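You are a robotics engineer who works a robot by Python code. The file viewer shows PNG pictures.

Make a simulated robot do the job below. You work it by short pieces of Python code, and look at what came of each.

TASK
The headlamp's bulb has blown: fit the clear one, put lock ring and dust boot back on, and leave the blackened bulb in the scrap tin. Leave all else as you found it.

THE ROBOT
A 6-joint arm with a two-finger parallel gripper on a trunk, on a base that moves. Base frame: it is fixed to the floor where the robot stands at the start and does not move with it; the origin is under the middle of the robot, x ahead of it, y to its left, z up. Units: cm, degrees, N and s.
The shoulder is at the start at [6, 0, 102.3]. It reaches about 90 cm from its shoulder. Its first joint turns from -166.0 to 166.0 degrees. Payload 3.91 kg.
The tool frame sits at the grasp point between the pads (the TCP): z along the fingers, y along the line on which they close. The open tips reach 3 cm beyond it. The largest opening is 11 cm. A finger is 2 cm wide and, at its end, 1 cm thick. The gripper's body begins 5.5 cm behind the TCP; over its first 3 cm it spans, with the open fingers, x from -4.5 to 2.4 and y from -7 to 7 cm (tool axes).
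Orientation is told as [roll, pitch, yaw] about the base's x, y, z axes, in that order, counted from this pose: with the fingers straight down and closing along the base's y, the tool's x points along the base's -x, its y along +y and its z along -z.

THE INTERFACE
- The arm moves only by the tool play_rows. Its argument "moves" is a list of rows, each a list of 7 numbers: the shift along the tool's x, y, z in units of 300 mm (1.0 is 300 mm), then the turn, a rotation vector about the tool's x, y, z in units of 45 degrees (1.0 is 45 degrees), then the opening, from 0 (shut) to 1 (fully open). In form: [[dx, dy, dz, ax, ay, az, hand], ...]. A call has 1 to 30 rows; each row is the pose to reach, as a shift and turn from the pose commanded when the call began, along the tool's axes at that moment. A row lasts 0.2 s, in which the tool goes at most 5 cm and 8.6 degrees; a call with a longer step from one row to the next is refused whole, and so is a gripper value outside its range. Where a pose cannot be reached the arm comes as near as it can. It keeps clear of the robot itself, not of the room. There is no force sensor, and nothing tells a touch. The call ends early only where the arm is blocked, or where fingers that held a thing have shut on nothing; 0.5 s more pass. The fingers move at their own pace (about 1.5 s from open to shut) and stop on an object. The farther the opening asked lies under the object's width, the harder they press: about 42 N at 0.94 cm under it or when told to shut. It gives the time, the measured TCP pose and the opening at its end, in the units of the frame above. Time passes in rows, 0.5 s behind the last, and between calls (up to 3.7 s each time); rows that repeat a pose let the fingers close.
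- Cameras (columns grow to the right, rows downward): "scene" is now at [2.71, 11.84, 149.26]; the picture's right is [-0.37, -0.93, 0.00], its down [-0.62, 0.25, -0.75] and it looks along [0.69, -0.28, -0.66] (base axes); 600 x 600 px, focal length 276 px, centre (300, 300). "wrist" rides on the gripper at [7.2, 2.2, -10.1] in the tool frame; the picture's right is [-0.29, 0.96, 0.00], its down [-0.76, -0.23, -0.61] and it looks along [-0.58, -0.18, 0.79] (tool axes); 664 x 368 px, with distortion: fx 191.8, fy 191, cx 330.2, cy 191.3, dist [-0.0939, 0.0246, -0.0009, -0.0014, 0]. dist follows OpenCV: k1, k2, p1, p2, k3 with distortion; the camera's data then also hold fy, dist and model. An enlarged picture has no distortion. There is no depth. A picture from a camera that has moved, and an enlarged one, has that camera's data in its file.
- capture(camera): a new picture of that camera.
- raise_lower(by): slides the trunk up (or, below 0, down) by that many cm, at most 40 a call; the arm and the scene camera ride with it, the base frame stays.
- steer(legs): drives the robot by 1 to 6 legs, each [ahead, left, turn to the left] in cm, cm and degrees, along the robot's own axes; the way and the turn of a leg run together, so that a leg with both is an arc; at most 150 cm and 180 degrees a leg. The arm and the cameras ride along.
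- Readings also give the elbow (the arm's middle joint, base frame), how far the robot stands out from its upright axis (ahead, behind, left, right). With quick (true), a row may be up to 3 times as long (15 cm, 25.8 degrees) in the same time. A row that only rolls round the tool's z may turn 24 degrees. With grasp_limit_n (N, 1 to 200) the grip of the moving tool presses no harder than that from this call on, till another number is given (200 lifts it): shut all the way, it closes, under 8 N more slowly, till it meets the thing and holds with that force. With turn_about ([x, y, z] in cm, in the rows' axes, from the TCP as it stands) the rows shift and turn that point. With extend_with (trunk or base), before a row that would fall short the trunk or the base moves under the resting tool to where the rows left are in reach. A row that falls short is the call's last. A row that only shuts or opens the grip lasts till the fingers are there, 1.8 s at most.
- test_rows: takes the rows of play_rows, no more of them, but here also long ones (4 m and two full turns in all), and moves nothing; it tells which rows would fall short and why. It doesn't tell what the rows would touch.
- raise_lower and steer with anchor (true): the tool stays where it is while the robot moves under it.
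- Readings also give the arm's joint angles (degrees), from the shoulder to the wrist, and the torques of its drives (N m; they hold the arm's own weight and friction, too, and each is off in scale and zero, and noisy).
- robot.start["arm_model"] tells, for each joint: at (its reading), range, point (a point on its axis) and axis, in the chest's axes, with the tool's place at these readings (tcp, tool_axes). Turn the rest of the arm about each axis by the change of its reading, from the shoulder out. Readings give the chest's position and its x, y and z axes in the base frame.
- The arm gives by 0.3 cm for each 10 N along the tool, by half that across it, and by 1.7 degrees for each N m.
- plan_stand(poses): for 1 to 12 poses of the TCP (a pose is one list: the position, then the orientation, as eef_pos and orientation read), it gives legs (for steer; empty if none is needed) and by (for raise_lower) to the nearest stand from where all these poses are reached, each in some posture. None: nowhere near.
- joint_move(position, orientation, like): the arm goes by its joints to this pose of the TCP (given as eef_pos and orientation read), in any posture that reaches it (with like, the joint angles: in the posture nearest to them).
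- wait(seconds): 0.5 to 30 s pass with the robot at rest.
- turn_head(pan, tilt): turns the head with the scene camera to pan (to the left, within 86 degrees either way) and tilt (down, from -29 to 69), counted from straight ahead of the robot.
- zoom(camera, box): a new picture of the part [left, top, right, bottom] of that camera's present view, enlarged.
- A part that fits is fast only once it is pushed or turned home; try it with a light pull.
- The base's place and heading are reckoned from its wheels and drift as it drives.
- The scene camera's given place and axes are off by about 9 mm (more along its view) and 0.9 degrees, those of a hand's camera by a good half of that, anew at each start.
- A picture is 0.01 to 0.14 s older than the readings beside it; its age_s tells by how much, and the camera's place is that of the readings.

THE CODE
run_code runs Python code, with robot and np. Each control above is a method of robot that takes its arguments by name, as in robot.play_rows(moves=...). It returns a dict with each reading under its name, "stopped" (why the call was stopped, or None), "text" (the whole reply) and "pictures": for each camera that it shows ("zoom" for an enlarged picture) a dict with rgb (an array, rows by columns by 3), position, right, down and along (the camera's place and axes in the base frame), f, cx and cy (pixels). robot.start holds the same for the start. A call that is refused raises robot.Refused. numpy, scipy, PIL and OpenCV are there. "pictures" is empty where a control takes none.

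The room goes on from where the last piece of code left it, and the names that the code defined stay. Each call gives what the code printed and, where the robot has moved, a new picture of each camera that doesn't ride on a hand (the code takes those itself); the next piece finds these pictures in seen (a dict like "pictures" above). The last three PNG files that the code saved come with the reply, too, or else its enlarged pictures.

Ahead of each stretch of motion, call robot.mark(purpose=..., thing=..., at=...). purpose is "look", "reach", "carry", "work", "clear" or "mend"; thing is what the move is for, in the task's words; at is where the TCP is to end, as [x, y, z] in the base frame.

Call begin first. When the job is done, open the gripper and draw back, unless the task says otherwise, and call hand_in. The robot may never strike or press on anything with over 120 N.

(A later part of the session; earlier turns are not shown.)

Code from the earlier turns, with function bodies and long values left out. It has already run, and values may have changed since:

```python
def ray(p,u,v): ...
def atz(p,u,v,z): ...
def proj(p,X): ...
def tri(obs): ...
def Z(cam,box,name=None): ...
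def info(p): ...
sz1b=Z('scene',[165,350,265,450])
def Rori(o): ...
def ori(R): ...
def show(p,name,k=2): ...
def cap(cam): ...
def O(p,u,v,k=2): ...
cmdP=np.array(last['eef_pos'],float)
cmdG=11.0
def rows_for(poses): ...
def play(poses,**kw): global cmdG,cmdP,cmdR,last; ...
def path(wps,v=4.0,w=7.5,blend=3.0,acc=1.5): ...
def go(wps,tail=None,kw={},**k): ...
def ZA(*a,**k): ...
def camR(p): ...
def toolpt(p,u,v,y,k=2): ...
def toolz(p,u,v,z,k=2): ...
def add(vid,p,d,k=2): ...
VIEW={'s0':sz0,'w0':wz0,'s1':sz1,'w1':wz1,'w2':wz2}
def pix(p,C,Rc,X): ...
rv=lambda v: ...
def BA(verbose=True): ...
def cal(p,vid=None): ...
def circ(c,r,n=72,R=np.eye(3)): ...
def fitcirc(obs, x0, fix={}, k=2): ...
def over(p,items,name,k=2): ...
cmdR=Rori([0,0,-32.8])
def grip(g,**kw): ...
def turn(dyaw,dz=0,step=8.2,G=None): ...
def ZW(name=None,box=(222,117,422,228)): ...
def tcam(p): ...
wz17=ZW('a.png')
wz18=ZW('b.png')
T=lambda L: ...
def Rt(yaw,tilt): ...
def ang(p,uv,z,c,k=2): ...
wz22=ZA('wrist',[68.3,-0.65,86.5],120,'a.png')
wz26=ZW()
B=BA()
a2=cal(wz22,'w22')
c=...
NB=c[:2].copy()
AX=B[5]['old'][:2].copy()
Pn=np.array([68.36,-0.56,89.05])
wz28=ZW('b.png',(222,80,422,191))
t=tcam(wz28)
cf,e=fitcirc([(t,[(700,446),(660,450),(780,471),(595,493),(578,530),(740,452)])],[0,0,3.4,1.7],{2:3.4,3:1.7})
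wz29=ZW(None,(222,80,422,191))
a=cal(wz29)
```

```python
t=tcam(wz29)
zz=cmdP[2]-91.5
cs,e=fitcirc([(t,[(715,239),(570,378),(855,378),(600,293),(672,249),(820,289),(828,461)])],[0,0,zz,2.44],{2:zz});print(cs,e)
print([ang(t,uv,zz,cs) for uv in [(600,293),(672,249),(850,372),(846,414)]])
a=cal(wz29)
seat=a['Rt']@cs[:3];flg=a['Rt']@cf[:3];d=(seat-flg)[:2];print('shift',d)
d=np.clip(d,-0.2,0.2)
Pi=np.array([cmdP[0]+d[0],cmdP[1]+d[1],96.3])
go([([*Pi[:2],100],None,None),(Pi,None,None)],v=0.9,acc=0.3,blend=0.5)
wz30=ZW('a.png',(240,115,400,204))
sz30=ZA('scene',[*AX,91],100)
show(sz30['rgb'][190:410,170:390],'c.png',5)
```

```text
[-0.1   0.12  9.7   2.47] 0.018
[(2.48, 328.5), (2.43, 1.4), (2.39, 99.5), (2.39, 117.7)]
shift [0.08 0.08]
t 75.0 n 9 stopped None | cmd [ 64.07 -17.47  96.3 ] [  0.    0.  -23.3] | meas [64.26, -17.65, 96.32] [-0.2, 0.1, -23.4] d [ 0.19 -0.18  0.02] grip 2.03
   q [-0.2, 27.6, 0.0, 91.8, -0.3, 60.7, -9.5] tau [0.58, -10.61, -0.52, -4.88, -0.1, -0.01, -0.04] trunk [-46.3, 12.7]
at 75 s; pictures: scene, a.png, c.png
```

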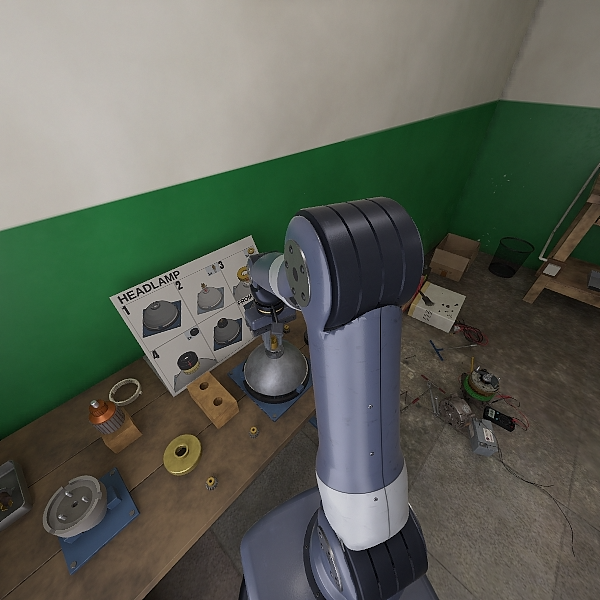

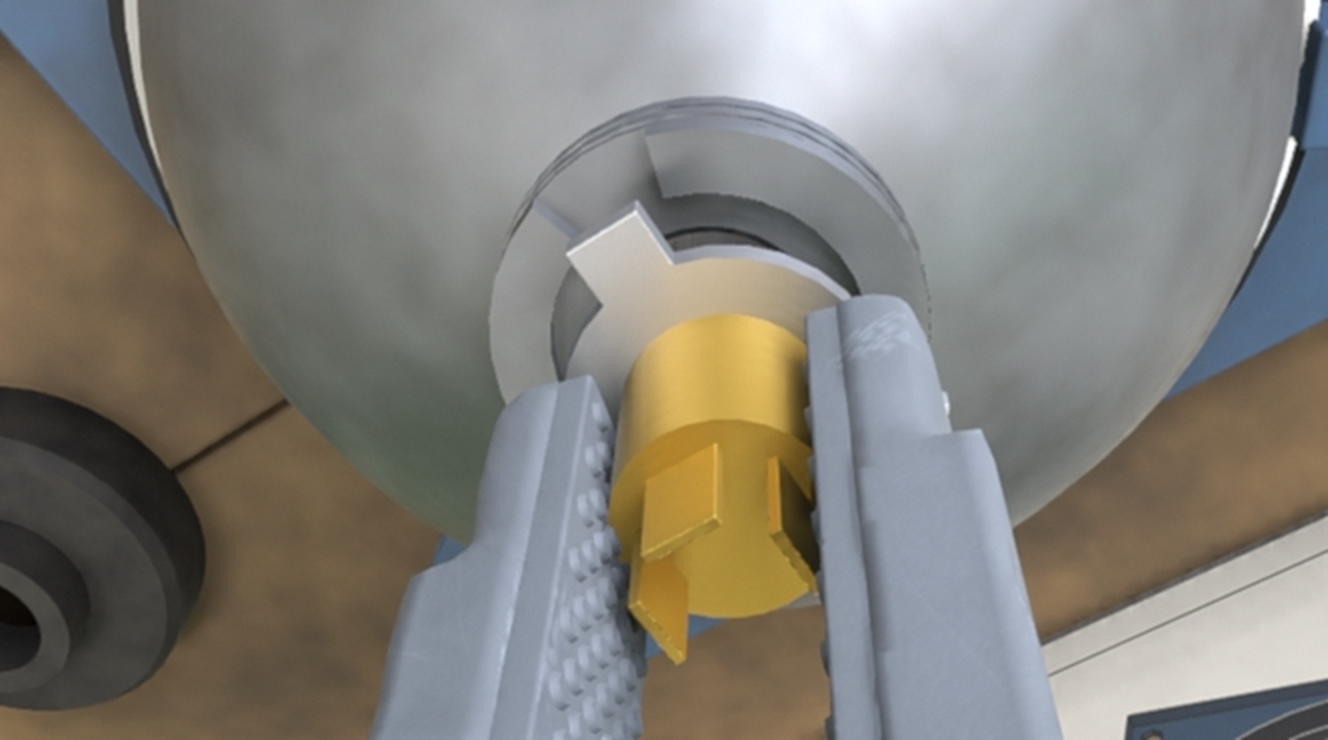

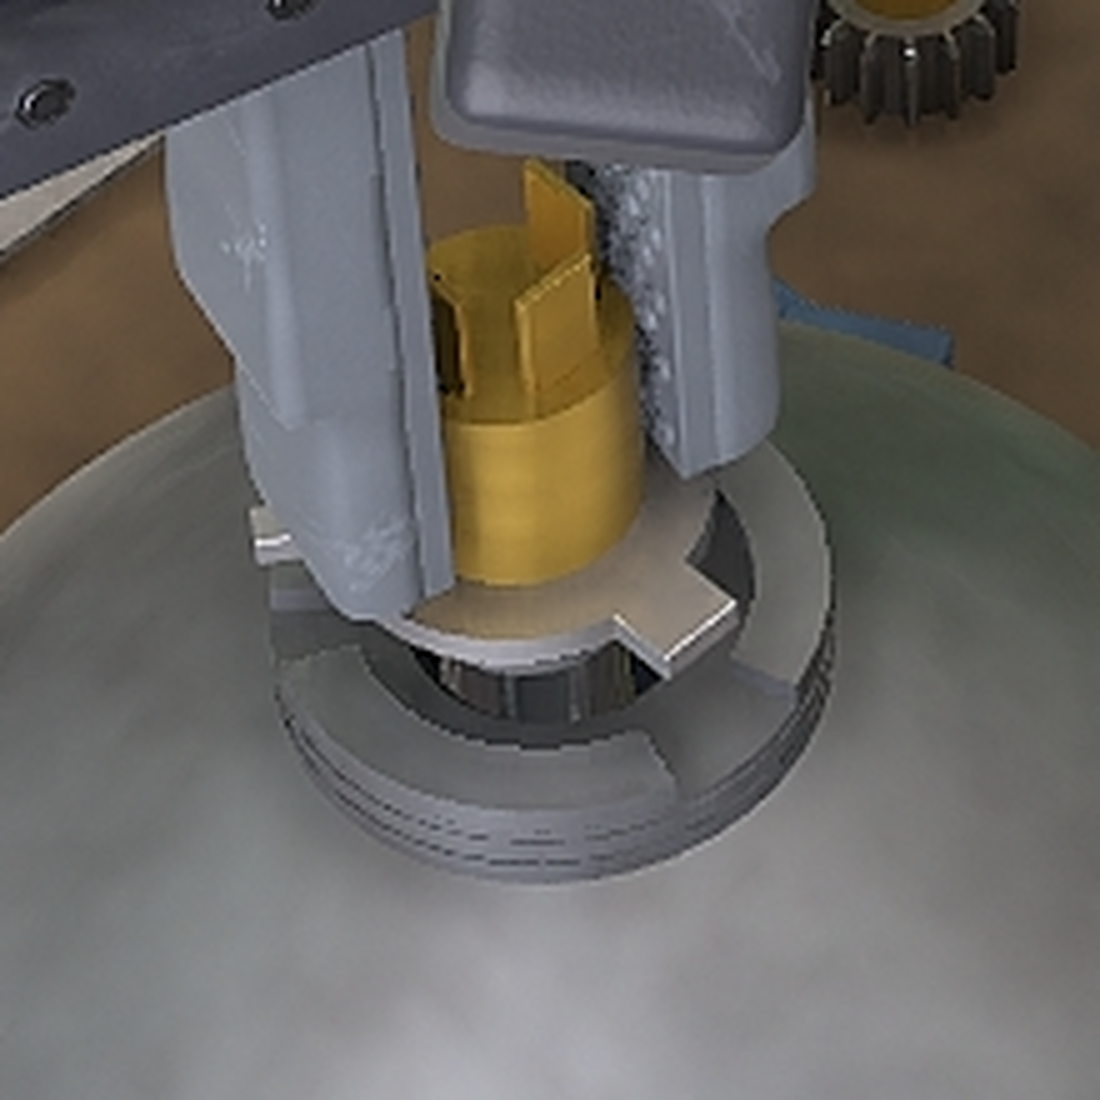

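```python
t=tcam(wz30)
zz=cmdP[2]-91.5
inner=[(700,194),(664,198),(780,210),(840,258),(551,335),(557,295),(555,370)]
cs,e=fitcirc([(t,inner)],[0,0,zz,1.75],{2:zz});print('recess',cs,e)
co,e=fitcirc([(t,[(645,135),(700,129),(800,151),(880,211),(489,325),(535,204),(495,385),(928,310)])],[0,0,zz,2.44],{2:zz});print('outer',co,e)
cf,e=fitcirc([(t,[(720,257),(673,265),(790,270),(835,298),(602,306),(572,355)])],[0,0,3.4,1.7],{2:3.4,3:1.7});print('flange',cf,e)
print([ang(t,uv,zz,cs) for uv in [(535,204),(645,135),(664,198)]],[ang(t,uv,3.4,cf) for uv in [(567,255),(637,207)]])
a=cal(wz30);print('shift',(a['Rt']@cs[:3]-a['Rt']@cf[:3])[:2],(a['Rt']@co[:3]-a['Rt']@cf[:3])[:2])
b=cal(sz30,'s1');T=lambda L:[((u/5+170)*2,(v/5+190)*2) for u,v in L]
s_=fitcirc([(b,T([(550,810),(273,595),(831,590),(790,697),(680,787),(400,779),(800,478)]))],[*AX,91.5,2.44],{2:91.5});print(s_)
f_=fitcirc([(b,T([(535,640),(612,619),(420,616),(717,500),(690,562)]))],[*AX,92.9,1.7],{2:92.9,3:1.7});print(f_)
f_=fitcirc([(b,T([(515,425),(638,325),(450,412),(515,226),(600,390)]))],[*AX,95,1.1],{2:95.0,3:1.1});print(f_)
```

```text
recess [ 0.08 -0.2   4.8   1.75] 0.004
outer [ 0.07 -0.22  4.8   2.43] 0.016
flange [-0.02 -0.02  3.4   1.7 ] 0.012
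[(2.42, 329.4), (2.44, 2.4), (1.76, 2.4)] [(2.31, 335.7), (2.36, 356.6)]
shift [-0.17 -0.12] [-0.16 -0.15]
(array([ 63.89, -17.65,  91.5 ,   2.43]), 0.023)
(array([ 64.05, -17.56,  92.9 ,   1.7 ]), 0.022)
(array([ 64.07, -17.53,  95.  ,   1.1 ]), 0.023)
at 75 s; pictures: none, as the robot has not moved
```

```python
Pi=cmdP+[-0.16,-0.115,0]
play([(Pi+[0,0,-0.2],cmdR,cmdG),(Pi+[0,0,-0.6],cmdR,cmdG),(Pi+[0,0,-0.95],cmdR,cmdG)])
wz31=ZW('a.png',(240,115,400,204))
sz31=ZA('scene',[*AX,91],100)
show(sz31['rgb'][190:410,170:390],'c.png',5)
zz=cmdP[2]-91.5
over(tcam(wz31),[circ([cf[0],cf[1],zz],1.75),circ([cf[0],cf[1],zz],2.44)],'a.png')
```

```text
t 76.1 n 3 stopped None | cmd [ 63.91 -17.59  95.35] [  0.    0.  -23.3] | meas [63.95, -17.73, 95.34] [-0.2, 0.2, -23.4] d [ 0.04 -0.14 -0.01] grip 2.03
   q [0.1, 28.5, 0.0, 92.5, -0.3, 59.2, -9.8] tau [0.58, -11.1, -0.55, -4.83, -0.09, 0.02, -0.04] trunk [-46.3, 12.7]
at 76 s; pictures: scene, c.png, a.png
```

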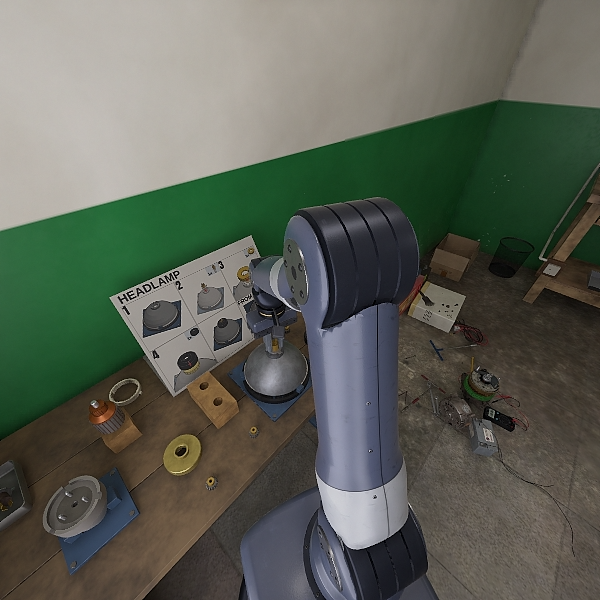

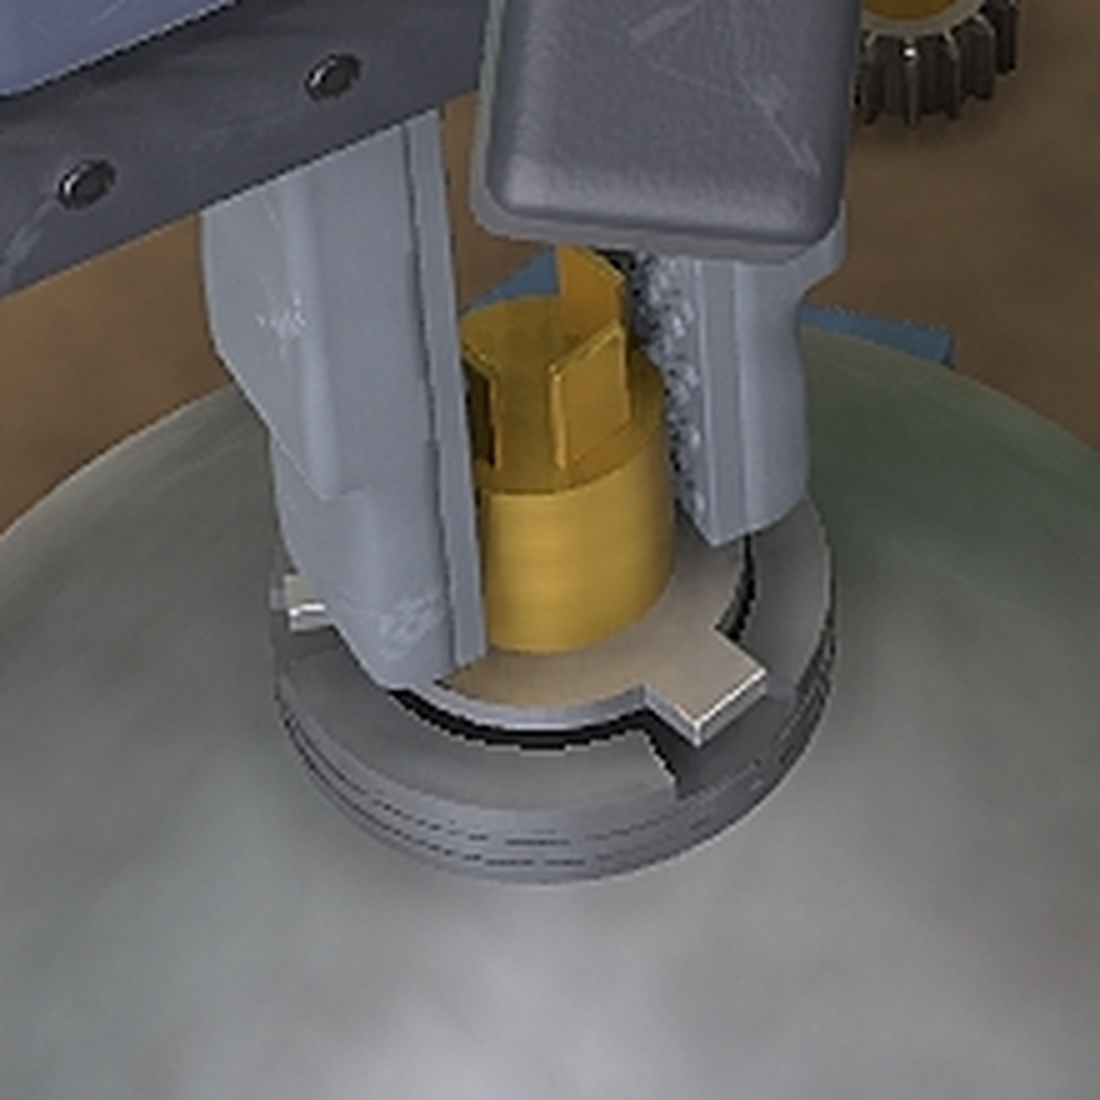

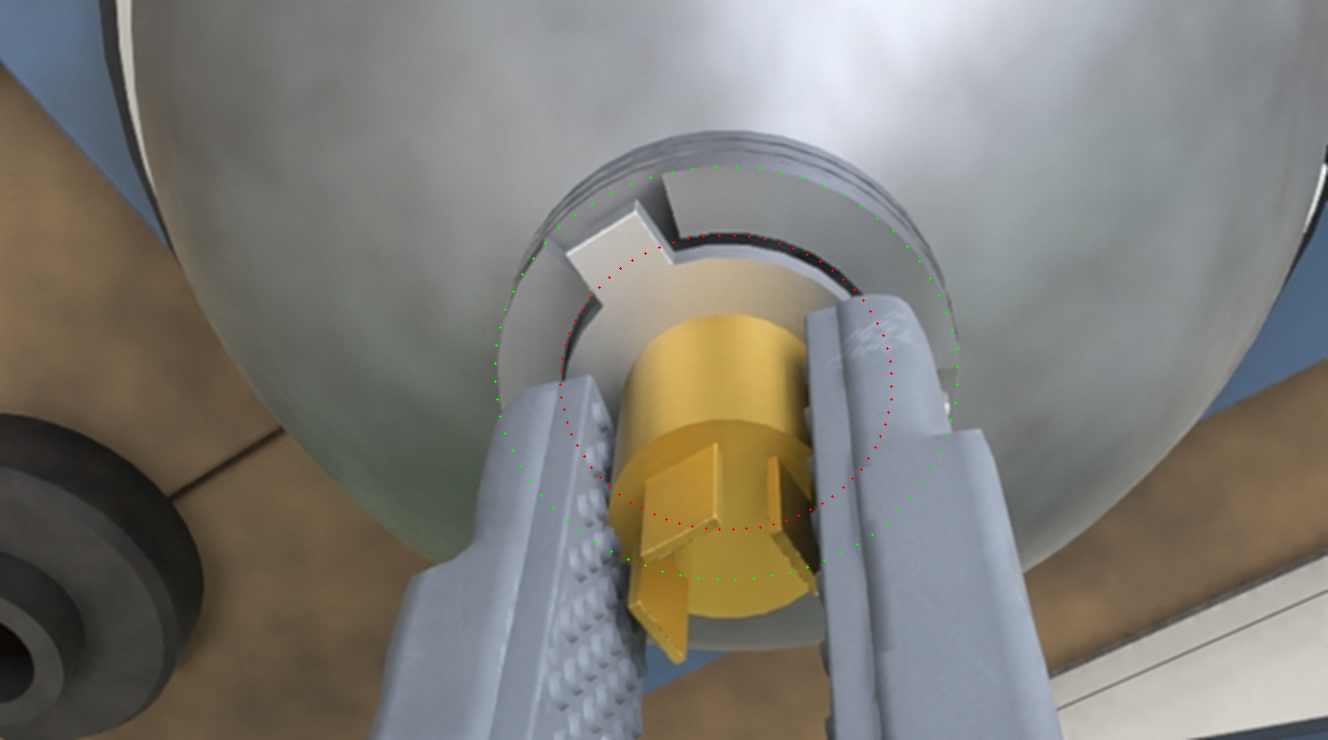

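```python
Pi=cmdP.copy();AXc2=Pi[:2].copy()
robot.mark(purpose='work',thing='clear bulb',at=[*Pi[:2],94.85])
play([([*Pi[:2],z],cmdR,cmdG) for z in (95.15,94.95,94.75,94.58)])
wz32=ZW('a.png',(240,115,400,204))
sz32=ZA('scene',[*AX,91],100)
show(sz32['rgb'][190:410,170:390],'c.png',5)
```

```text
t 77.1 n 4 stopped None | cmd [ 63.91 -17.59  94.58] [  0.    0.  -23.3] | meas [63.89, -17.74, 94.87] [0.0, 0.1, -23.3] d [-0.02 -0.15  0.29] grip 2.03
   q [0.3, 29.0, 0.0, 92.7, 0.1, 58.4, -10.3] tau [1.25, -7.67, -0.47, -3.18, -0.21, -0.3, -0.06] trunk [-46.3, 12.7]
at 77 s; pictures: scene, a.png, c.png
```

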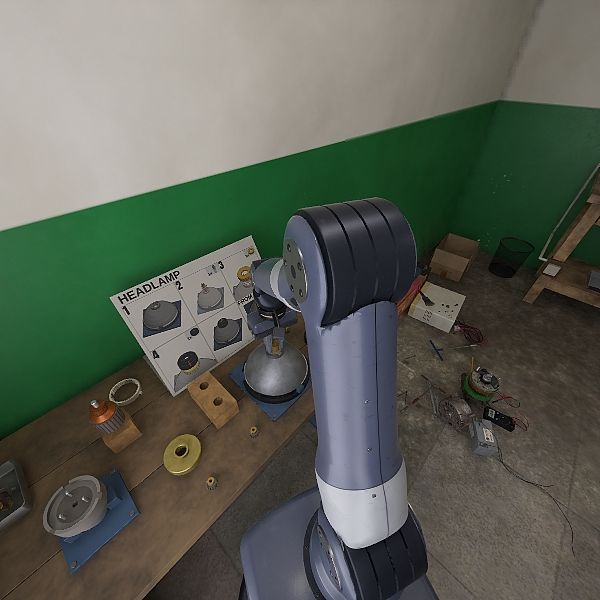

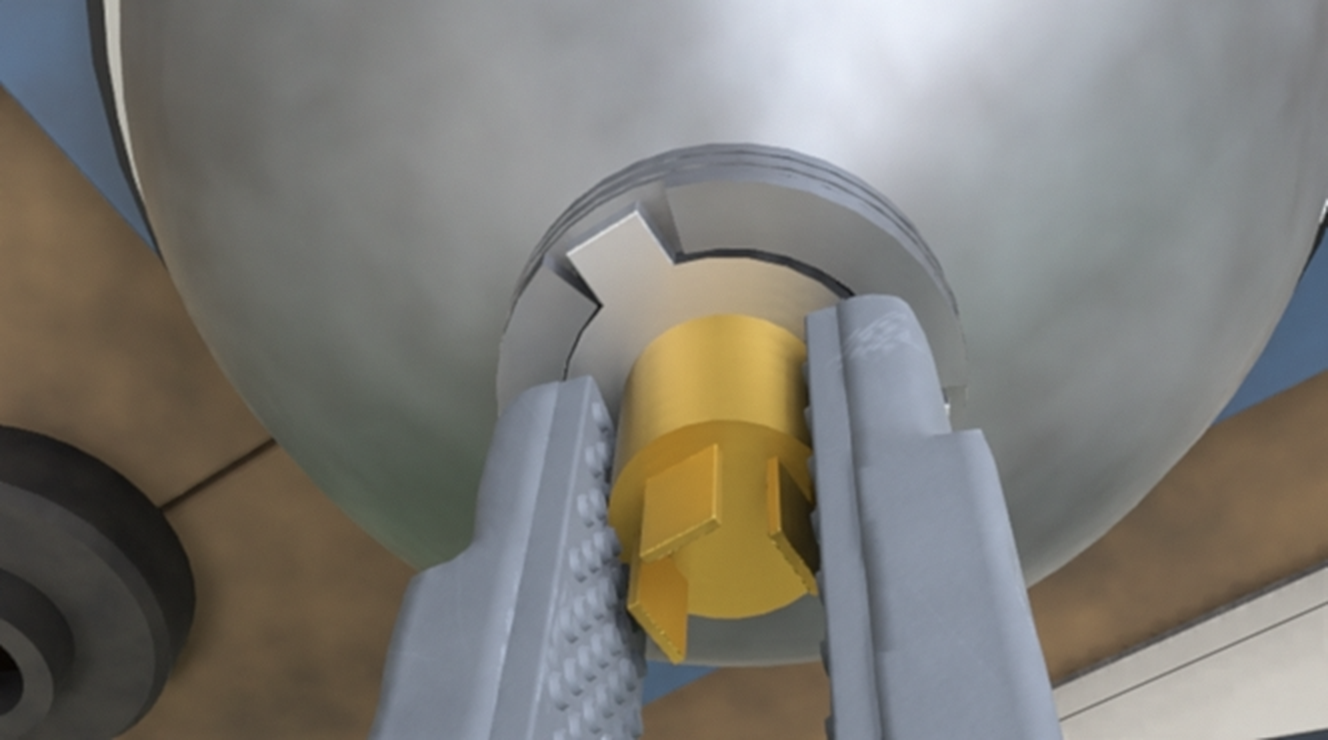

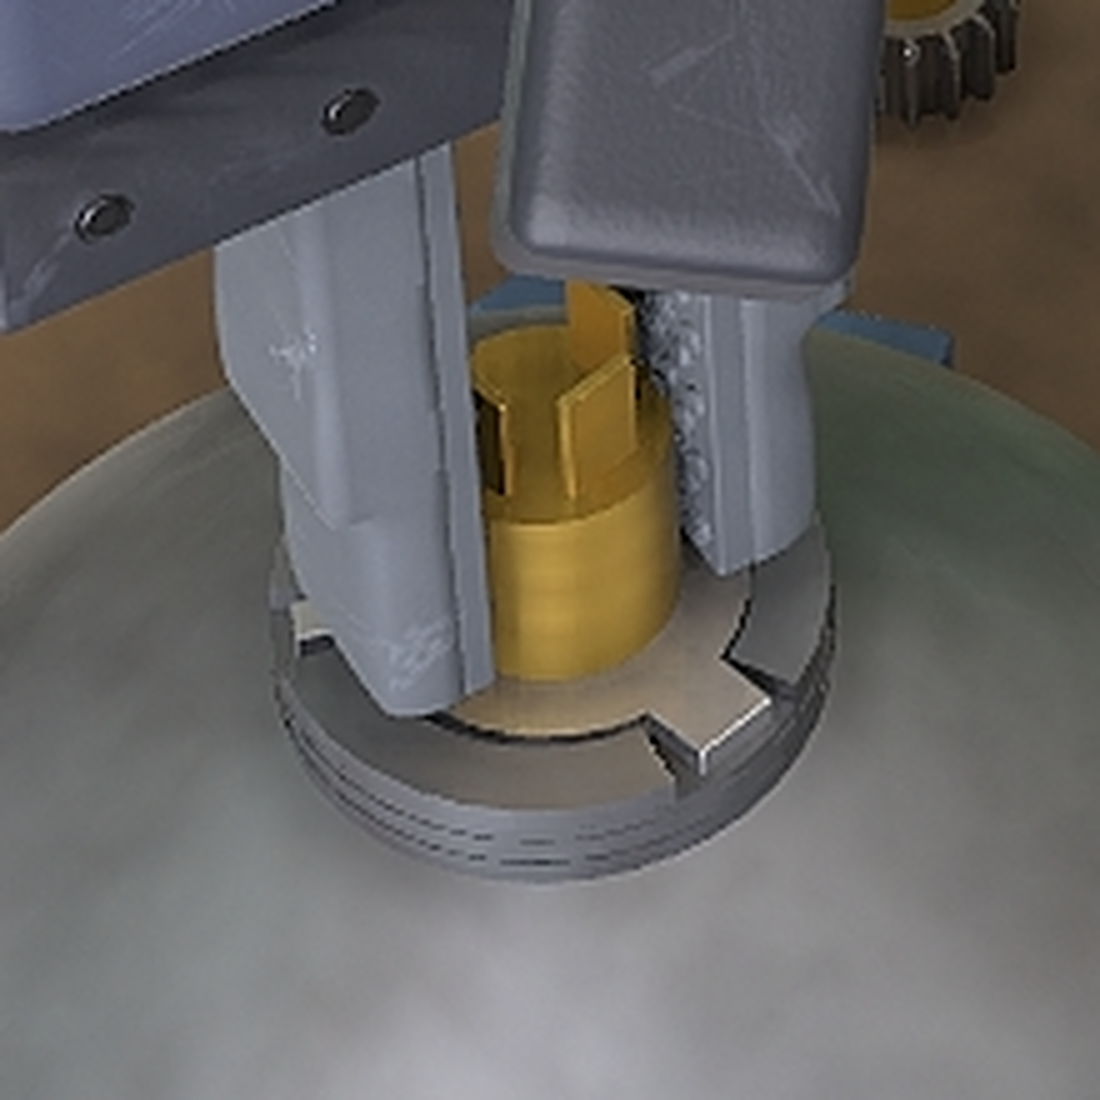

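```python
print(fitcirc([(tcam(wz18),[(695,273),(585,368),(804,368),(695,462)])],[0,0,2,1.33],{2:2.0}),fitcirc([(tcam(wz17),[(700,285),(588,382),(812,382),(700,475)])],[0,0,1.8,1.33],{2:1.75}))
robot.mark(purpose='clear',thing='clear bulb',at=[*AXc2,100])
P=np.array([*AXc2,94.85])
play([(P,cmdR,cmdG),(P,cmdR,4.2)])
wz33=ZW('b.png',(240,115,400,204))
RP=np.array([52.97,-33.45,82.97])
robot.mark(purpose='reach',thing='lock ring',at=RP.tolist())
go([([*AXc2,100.5],None,6.0),([*RP[:2],99],Rt(30,0),7.3),([*RP[:2],88],Rt(46,0),None),(RP,None,None)],blend=3,acc=1.0)
wz34=ZW('a.png')
sz34=ZA('scene',[*AX,91],100)
show(sz34['rgb'][200:420,170:390],'c.png',5)
```

```text
(array([ 0.04, -0.06,  2.  ,  1.33]), 0.006) (array([0.  , 0.  , 1.75, 1.34]), 0.001)
t 77.8 n 2 stopped None | cmd [ 63.91 -17.59  94.85] [  0.    0.  -23.3] | meas [63.99, -17.84, 94.9] [0.1, 0.1, -23.4] d [ 0.08 -0.25  0.05] grip 4.23
   q [0.4, 29.0, 0.0, 92.8, 0.1, 58.4, -10.4] tau [0.43, -11.14, -0.53, -5.06, -0.14, 0.03, -0.03] trunk [-46.3, 12.7]
t 81.4 n 17 stopped None | cmd [ 52.97 -33.45  82.97] [ 0.  0. 46.] | meas [52.96, -33.71, 83.09] [0.0, -0.1, 45.6] d [-0.01 -0.26  0.12] grip 7.33
   q [25.3, 46.5, 0.0, 88.9, 0.2, 44.6, -104.4] tau [0.52, -10.51, -0.48, -2.84, -0.15, -0.11, -0.05] trunk [-46.3, 12.7]
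at 81 s; pictures: scene, b.png, a.png, c.png
```

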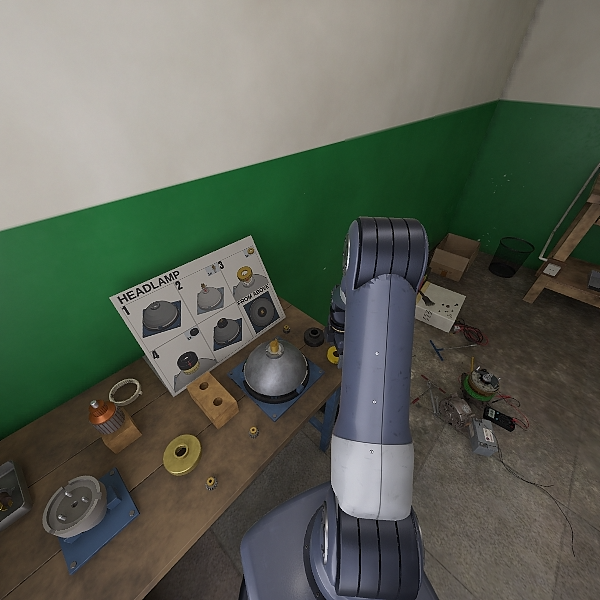

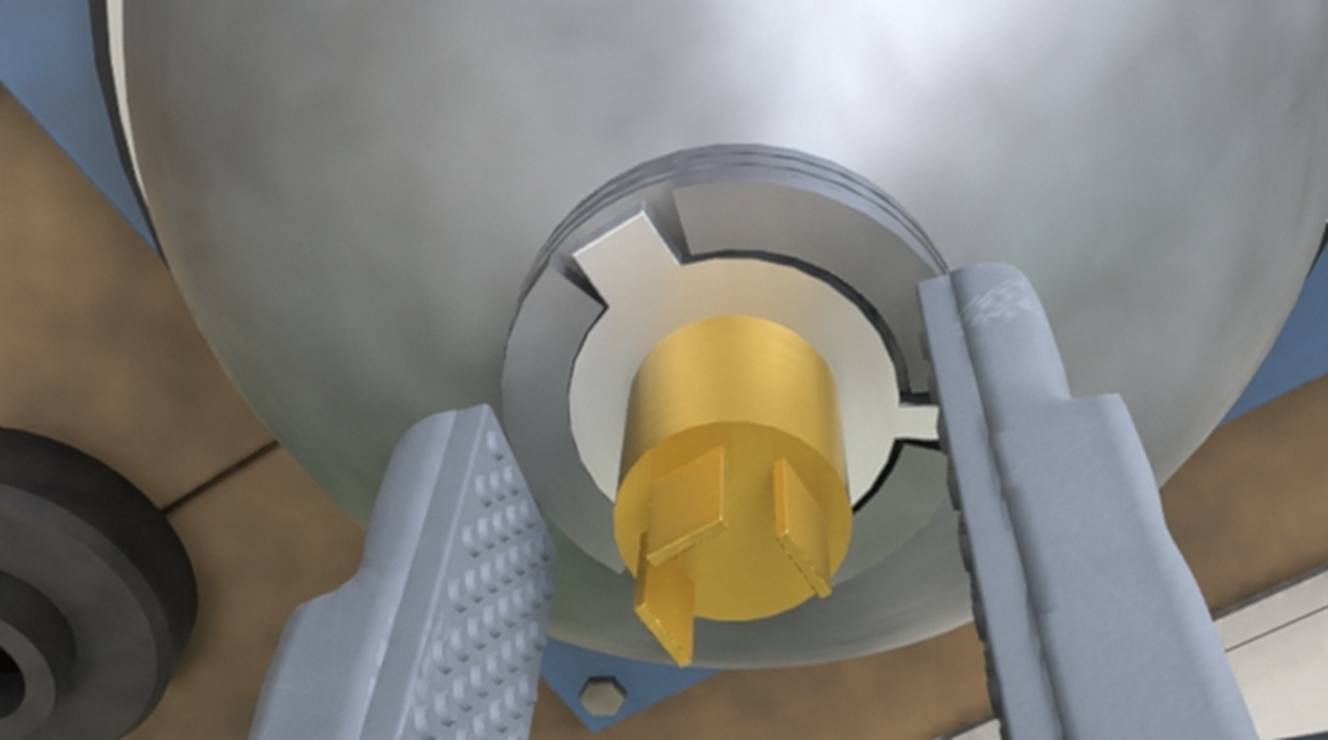

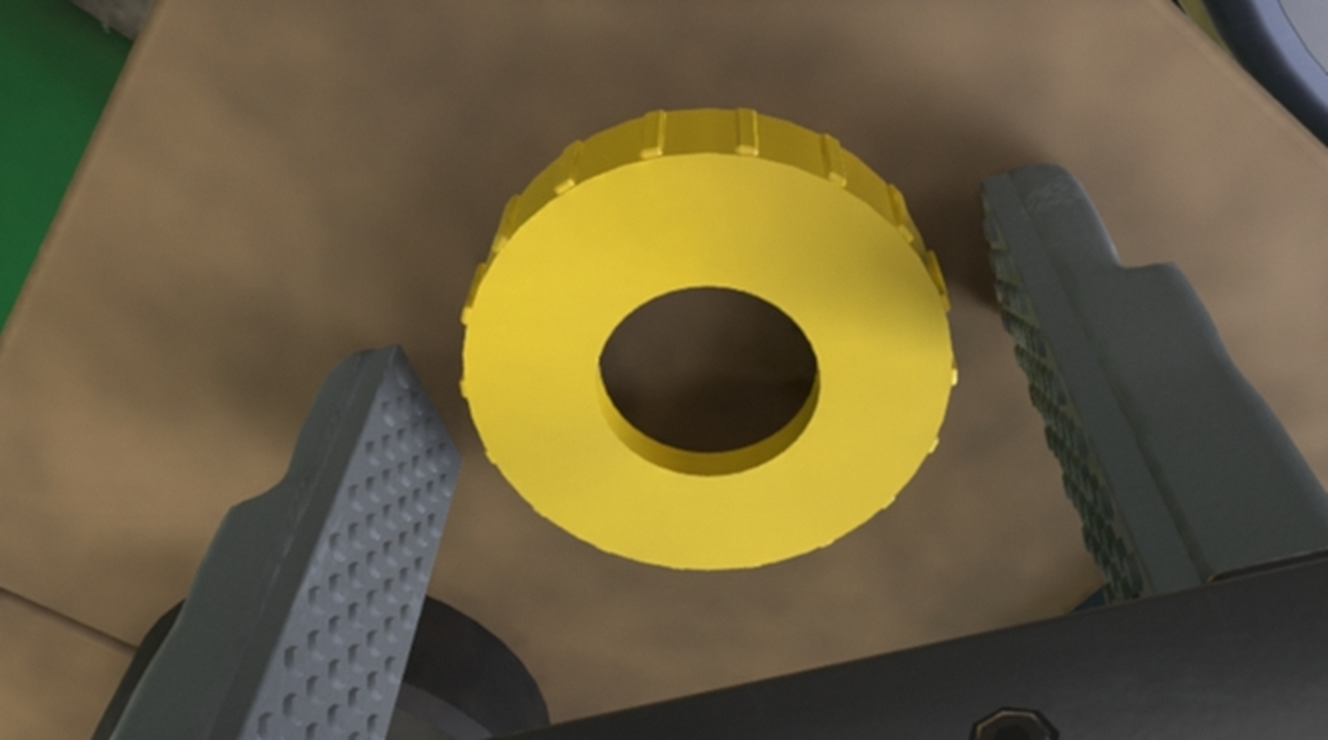

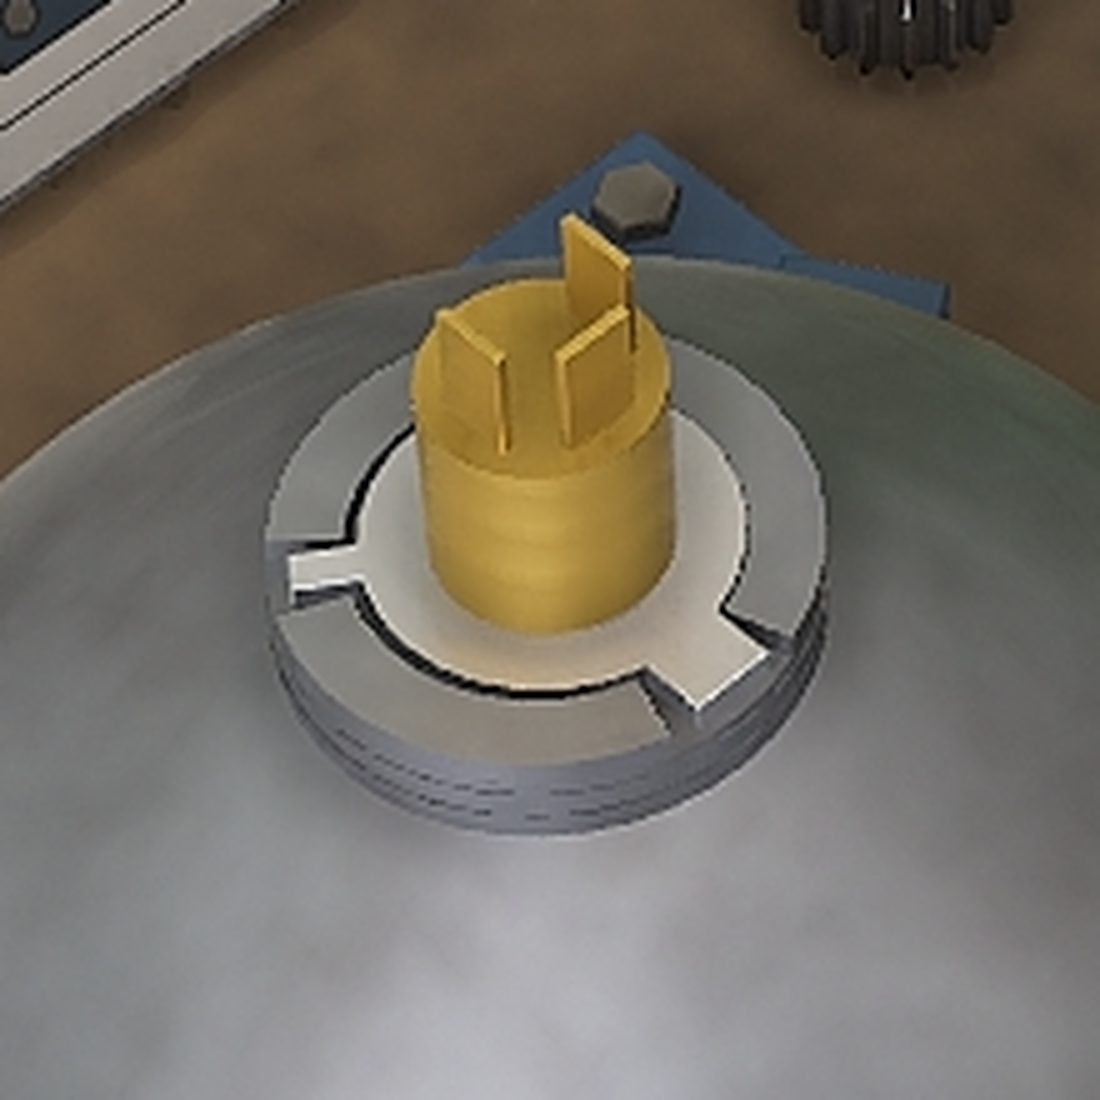

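```python
P=RP+[-0.04,0.05,0.17]
play([(P,cmdR,7.0),(P,cmdR,4.0)])
wz35=ZW('b.png')
robot.mark(purpose='carry',thing='lock ring',at=[*AXc2,94.2])
A2=np.array([63.95,-17.55])
go([([*P[:2],87],None,None),([*P[:2],100.5],Rt(80,0),None),([*A2,101],Rt(126,0),None),([*A2,98.4],Rt(130,0),None)],blend=3,acc=1.0)
wz36=ZW('a.png',(222,100,422,211))
sz36=ZA('scene',[*AX,93],100,'c.png')
```

```text
t 82.1 n 2 stopped None | cmd [ 52.93 -33.4   83.14] [ 0.  0. 46.] | meas [52.74, -33.61, 82.98] [0.0, 0.0, 45.7] d [-0.19 -0.21 -0.16] grip 5.63
   q [25.2, 46.3, 0.0, 89.2, 0.1, 44.5, -104.3] tau [0.86, -12.43, -0.47, -3.23, -0.13, 0.14, -0.05] trunk [-46.3, 12.7]
t 85.8 n 17 stopped None | cmd [ 63.95 -17.55  98.4 ] [  0.   0. 130.] | meas [63.85, -17.87, 98.3] [-0.2, -0.2, 129.7] d [-0.1  -0.32 -0.1 ] grip 5.65
   q [0.4, 25.8, 0.0, 90.3, 0.3, 64.1, -163.3] tau [0.61, -10.82, -0.47, -5.1, -0.09, -0.04, -0.03] trunk [-46.3, 12.7]
at 86 s; pictures: scene, b.png, a.png, c.png
```

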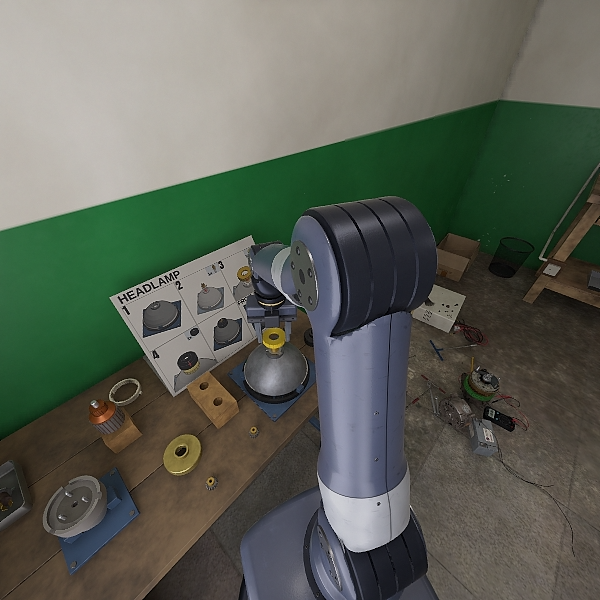

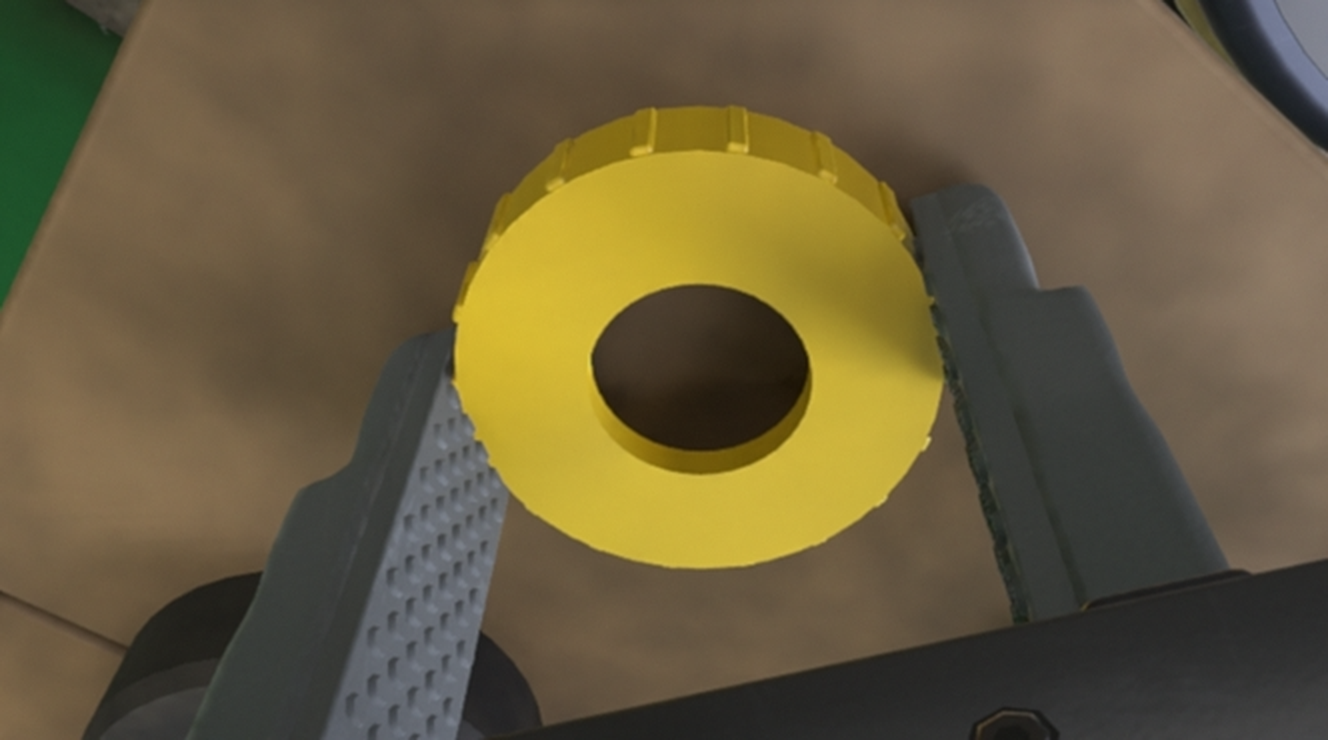

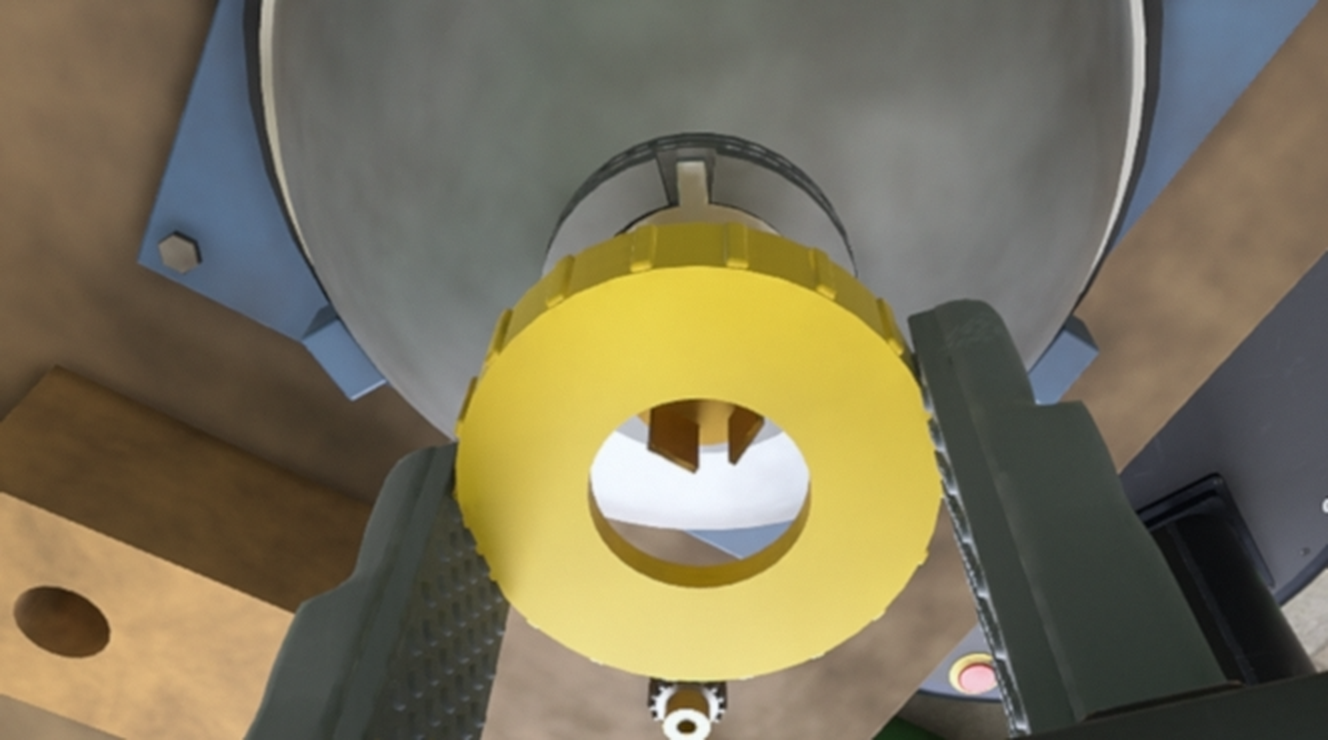

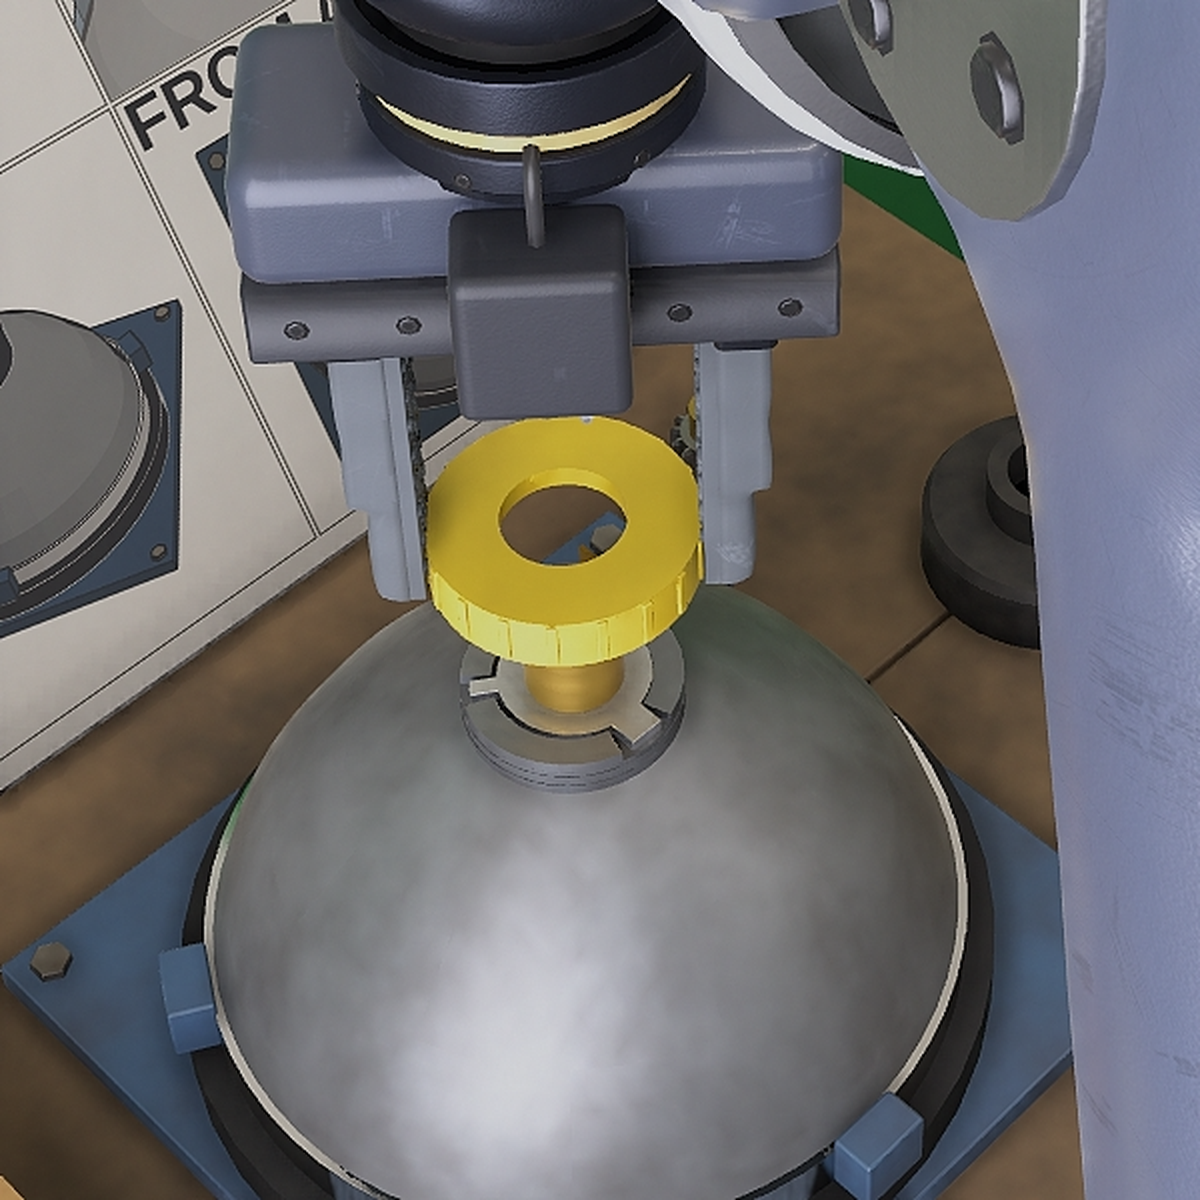

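```python
t=tcam(wz36);zz=cmdP[2]-91.5
cr,e=fitcirc([(t,[(700,399),(587,492),(811,492),(700,587)])],[0,0,1.8,1.33],{2:1.77});print('ring',cr,e)
co,e=fitcirc([(t,[(657,154),(717,150),(544,275),(857,275),(600,188),(800,185)])],[0,0,zz,2.44],{2:zz,3:2.44});print('neck',co,e)
a=cal(wz36);print('shift',(a['Rt']@co[:3]-a['Rt']@cr[:3])[:2])
b=cal(sz36,'s1')
print(fitcirc([(b,[(564,567),(499,518),(628,516),(563,467)])],[*AX,96.6,1.33],{2:cmdP[2]-1.77}))
print(fitcirc([(b,[(573,764),(460,678),(685,677),(622,753),(669,714),(500,744)])],[*AX,91.5,2.44],{2:91.5}))
```

```text
ring [ 0.01 -0.01  1.77  1.34] 0.008
neck [0.1  0.01 6.9  2.44] 0.025
shift [ 0.04 -0.05]
(array([ 63.9 , -17.71,  96.63,   1.36]), 0.017)
(array([ 63.93, -17.68,  91.5 ,   2.44]), 0.02)
at 86 s; pictures: none, as the robot has not moved
```

```python
A2=A2+[0.0,-0.03]
go([([*A2,94.85],None,None)],v=0.9,acc=0.3)
wz37=ZW('a.png')
over(tcam(wz37),[circ([cr[0],cr[1],94.85-93.55],1.1)],'a.png')
sz37=ZA('scene',[*AX,91],100)
over(cal(sz37,'s1'),[circ([63.93,-17.68,94.85-1.77],2.88),circ([63.93,-17.68,94.85-1.77],1.35)],'c.png')
```

```text
t 87.5 n 7 stopped None | cmd [ 63.95 -17.58  94.85] [  0.   0. 130.] | meas [63.9, -17.67, 94.78] [0.0, -0.2, 129.7] d [-0.05 -0.09 -0.07] grip 5.65
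   q [0.3, 28.9, 0.0, 93.0, 0.1, 58.1, -163.4] tau [0.94, -10.84, -0.49, -4.66, -0.07, -0.07, -0.1] trunk [-46.3, 12.7]
at 88 s; pictures: scene, a.png, c.png
```

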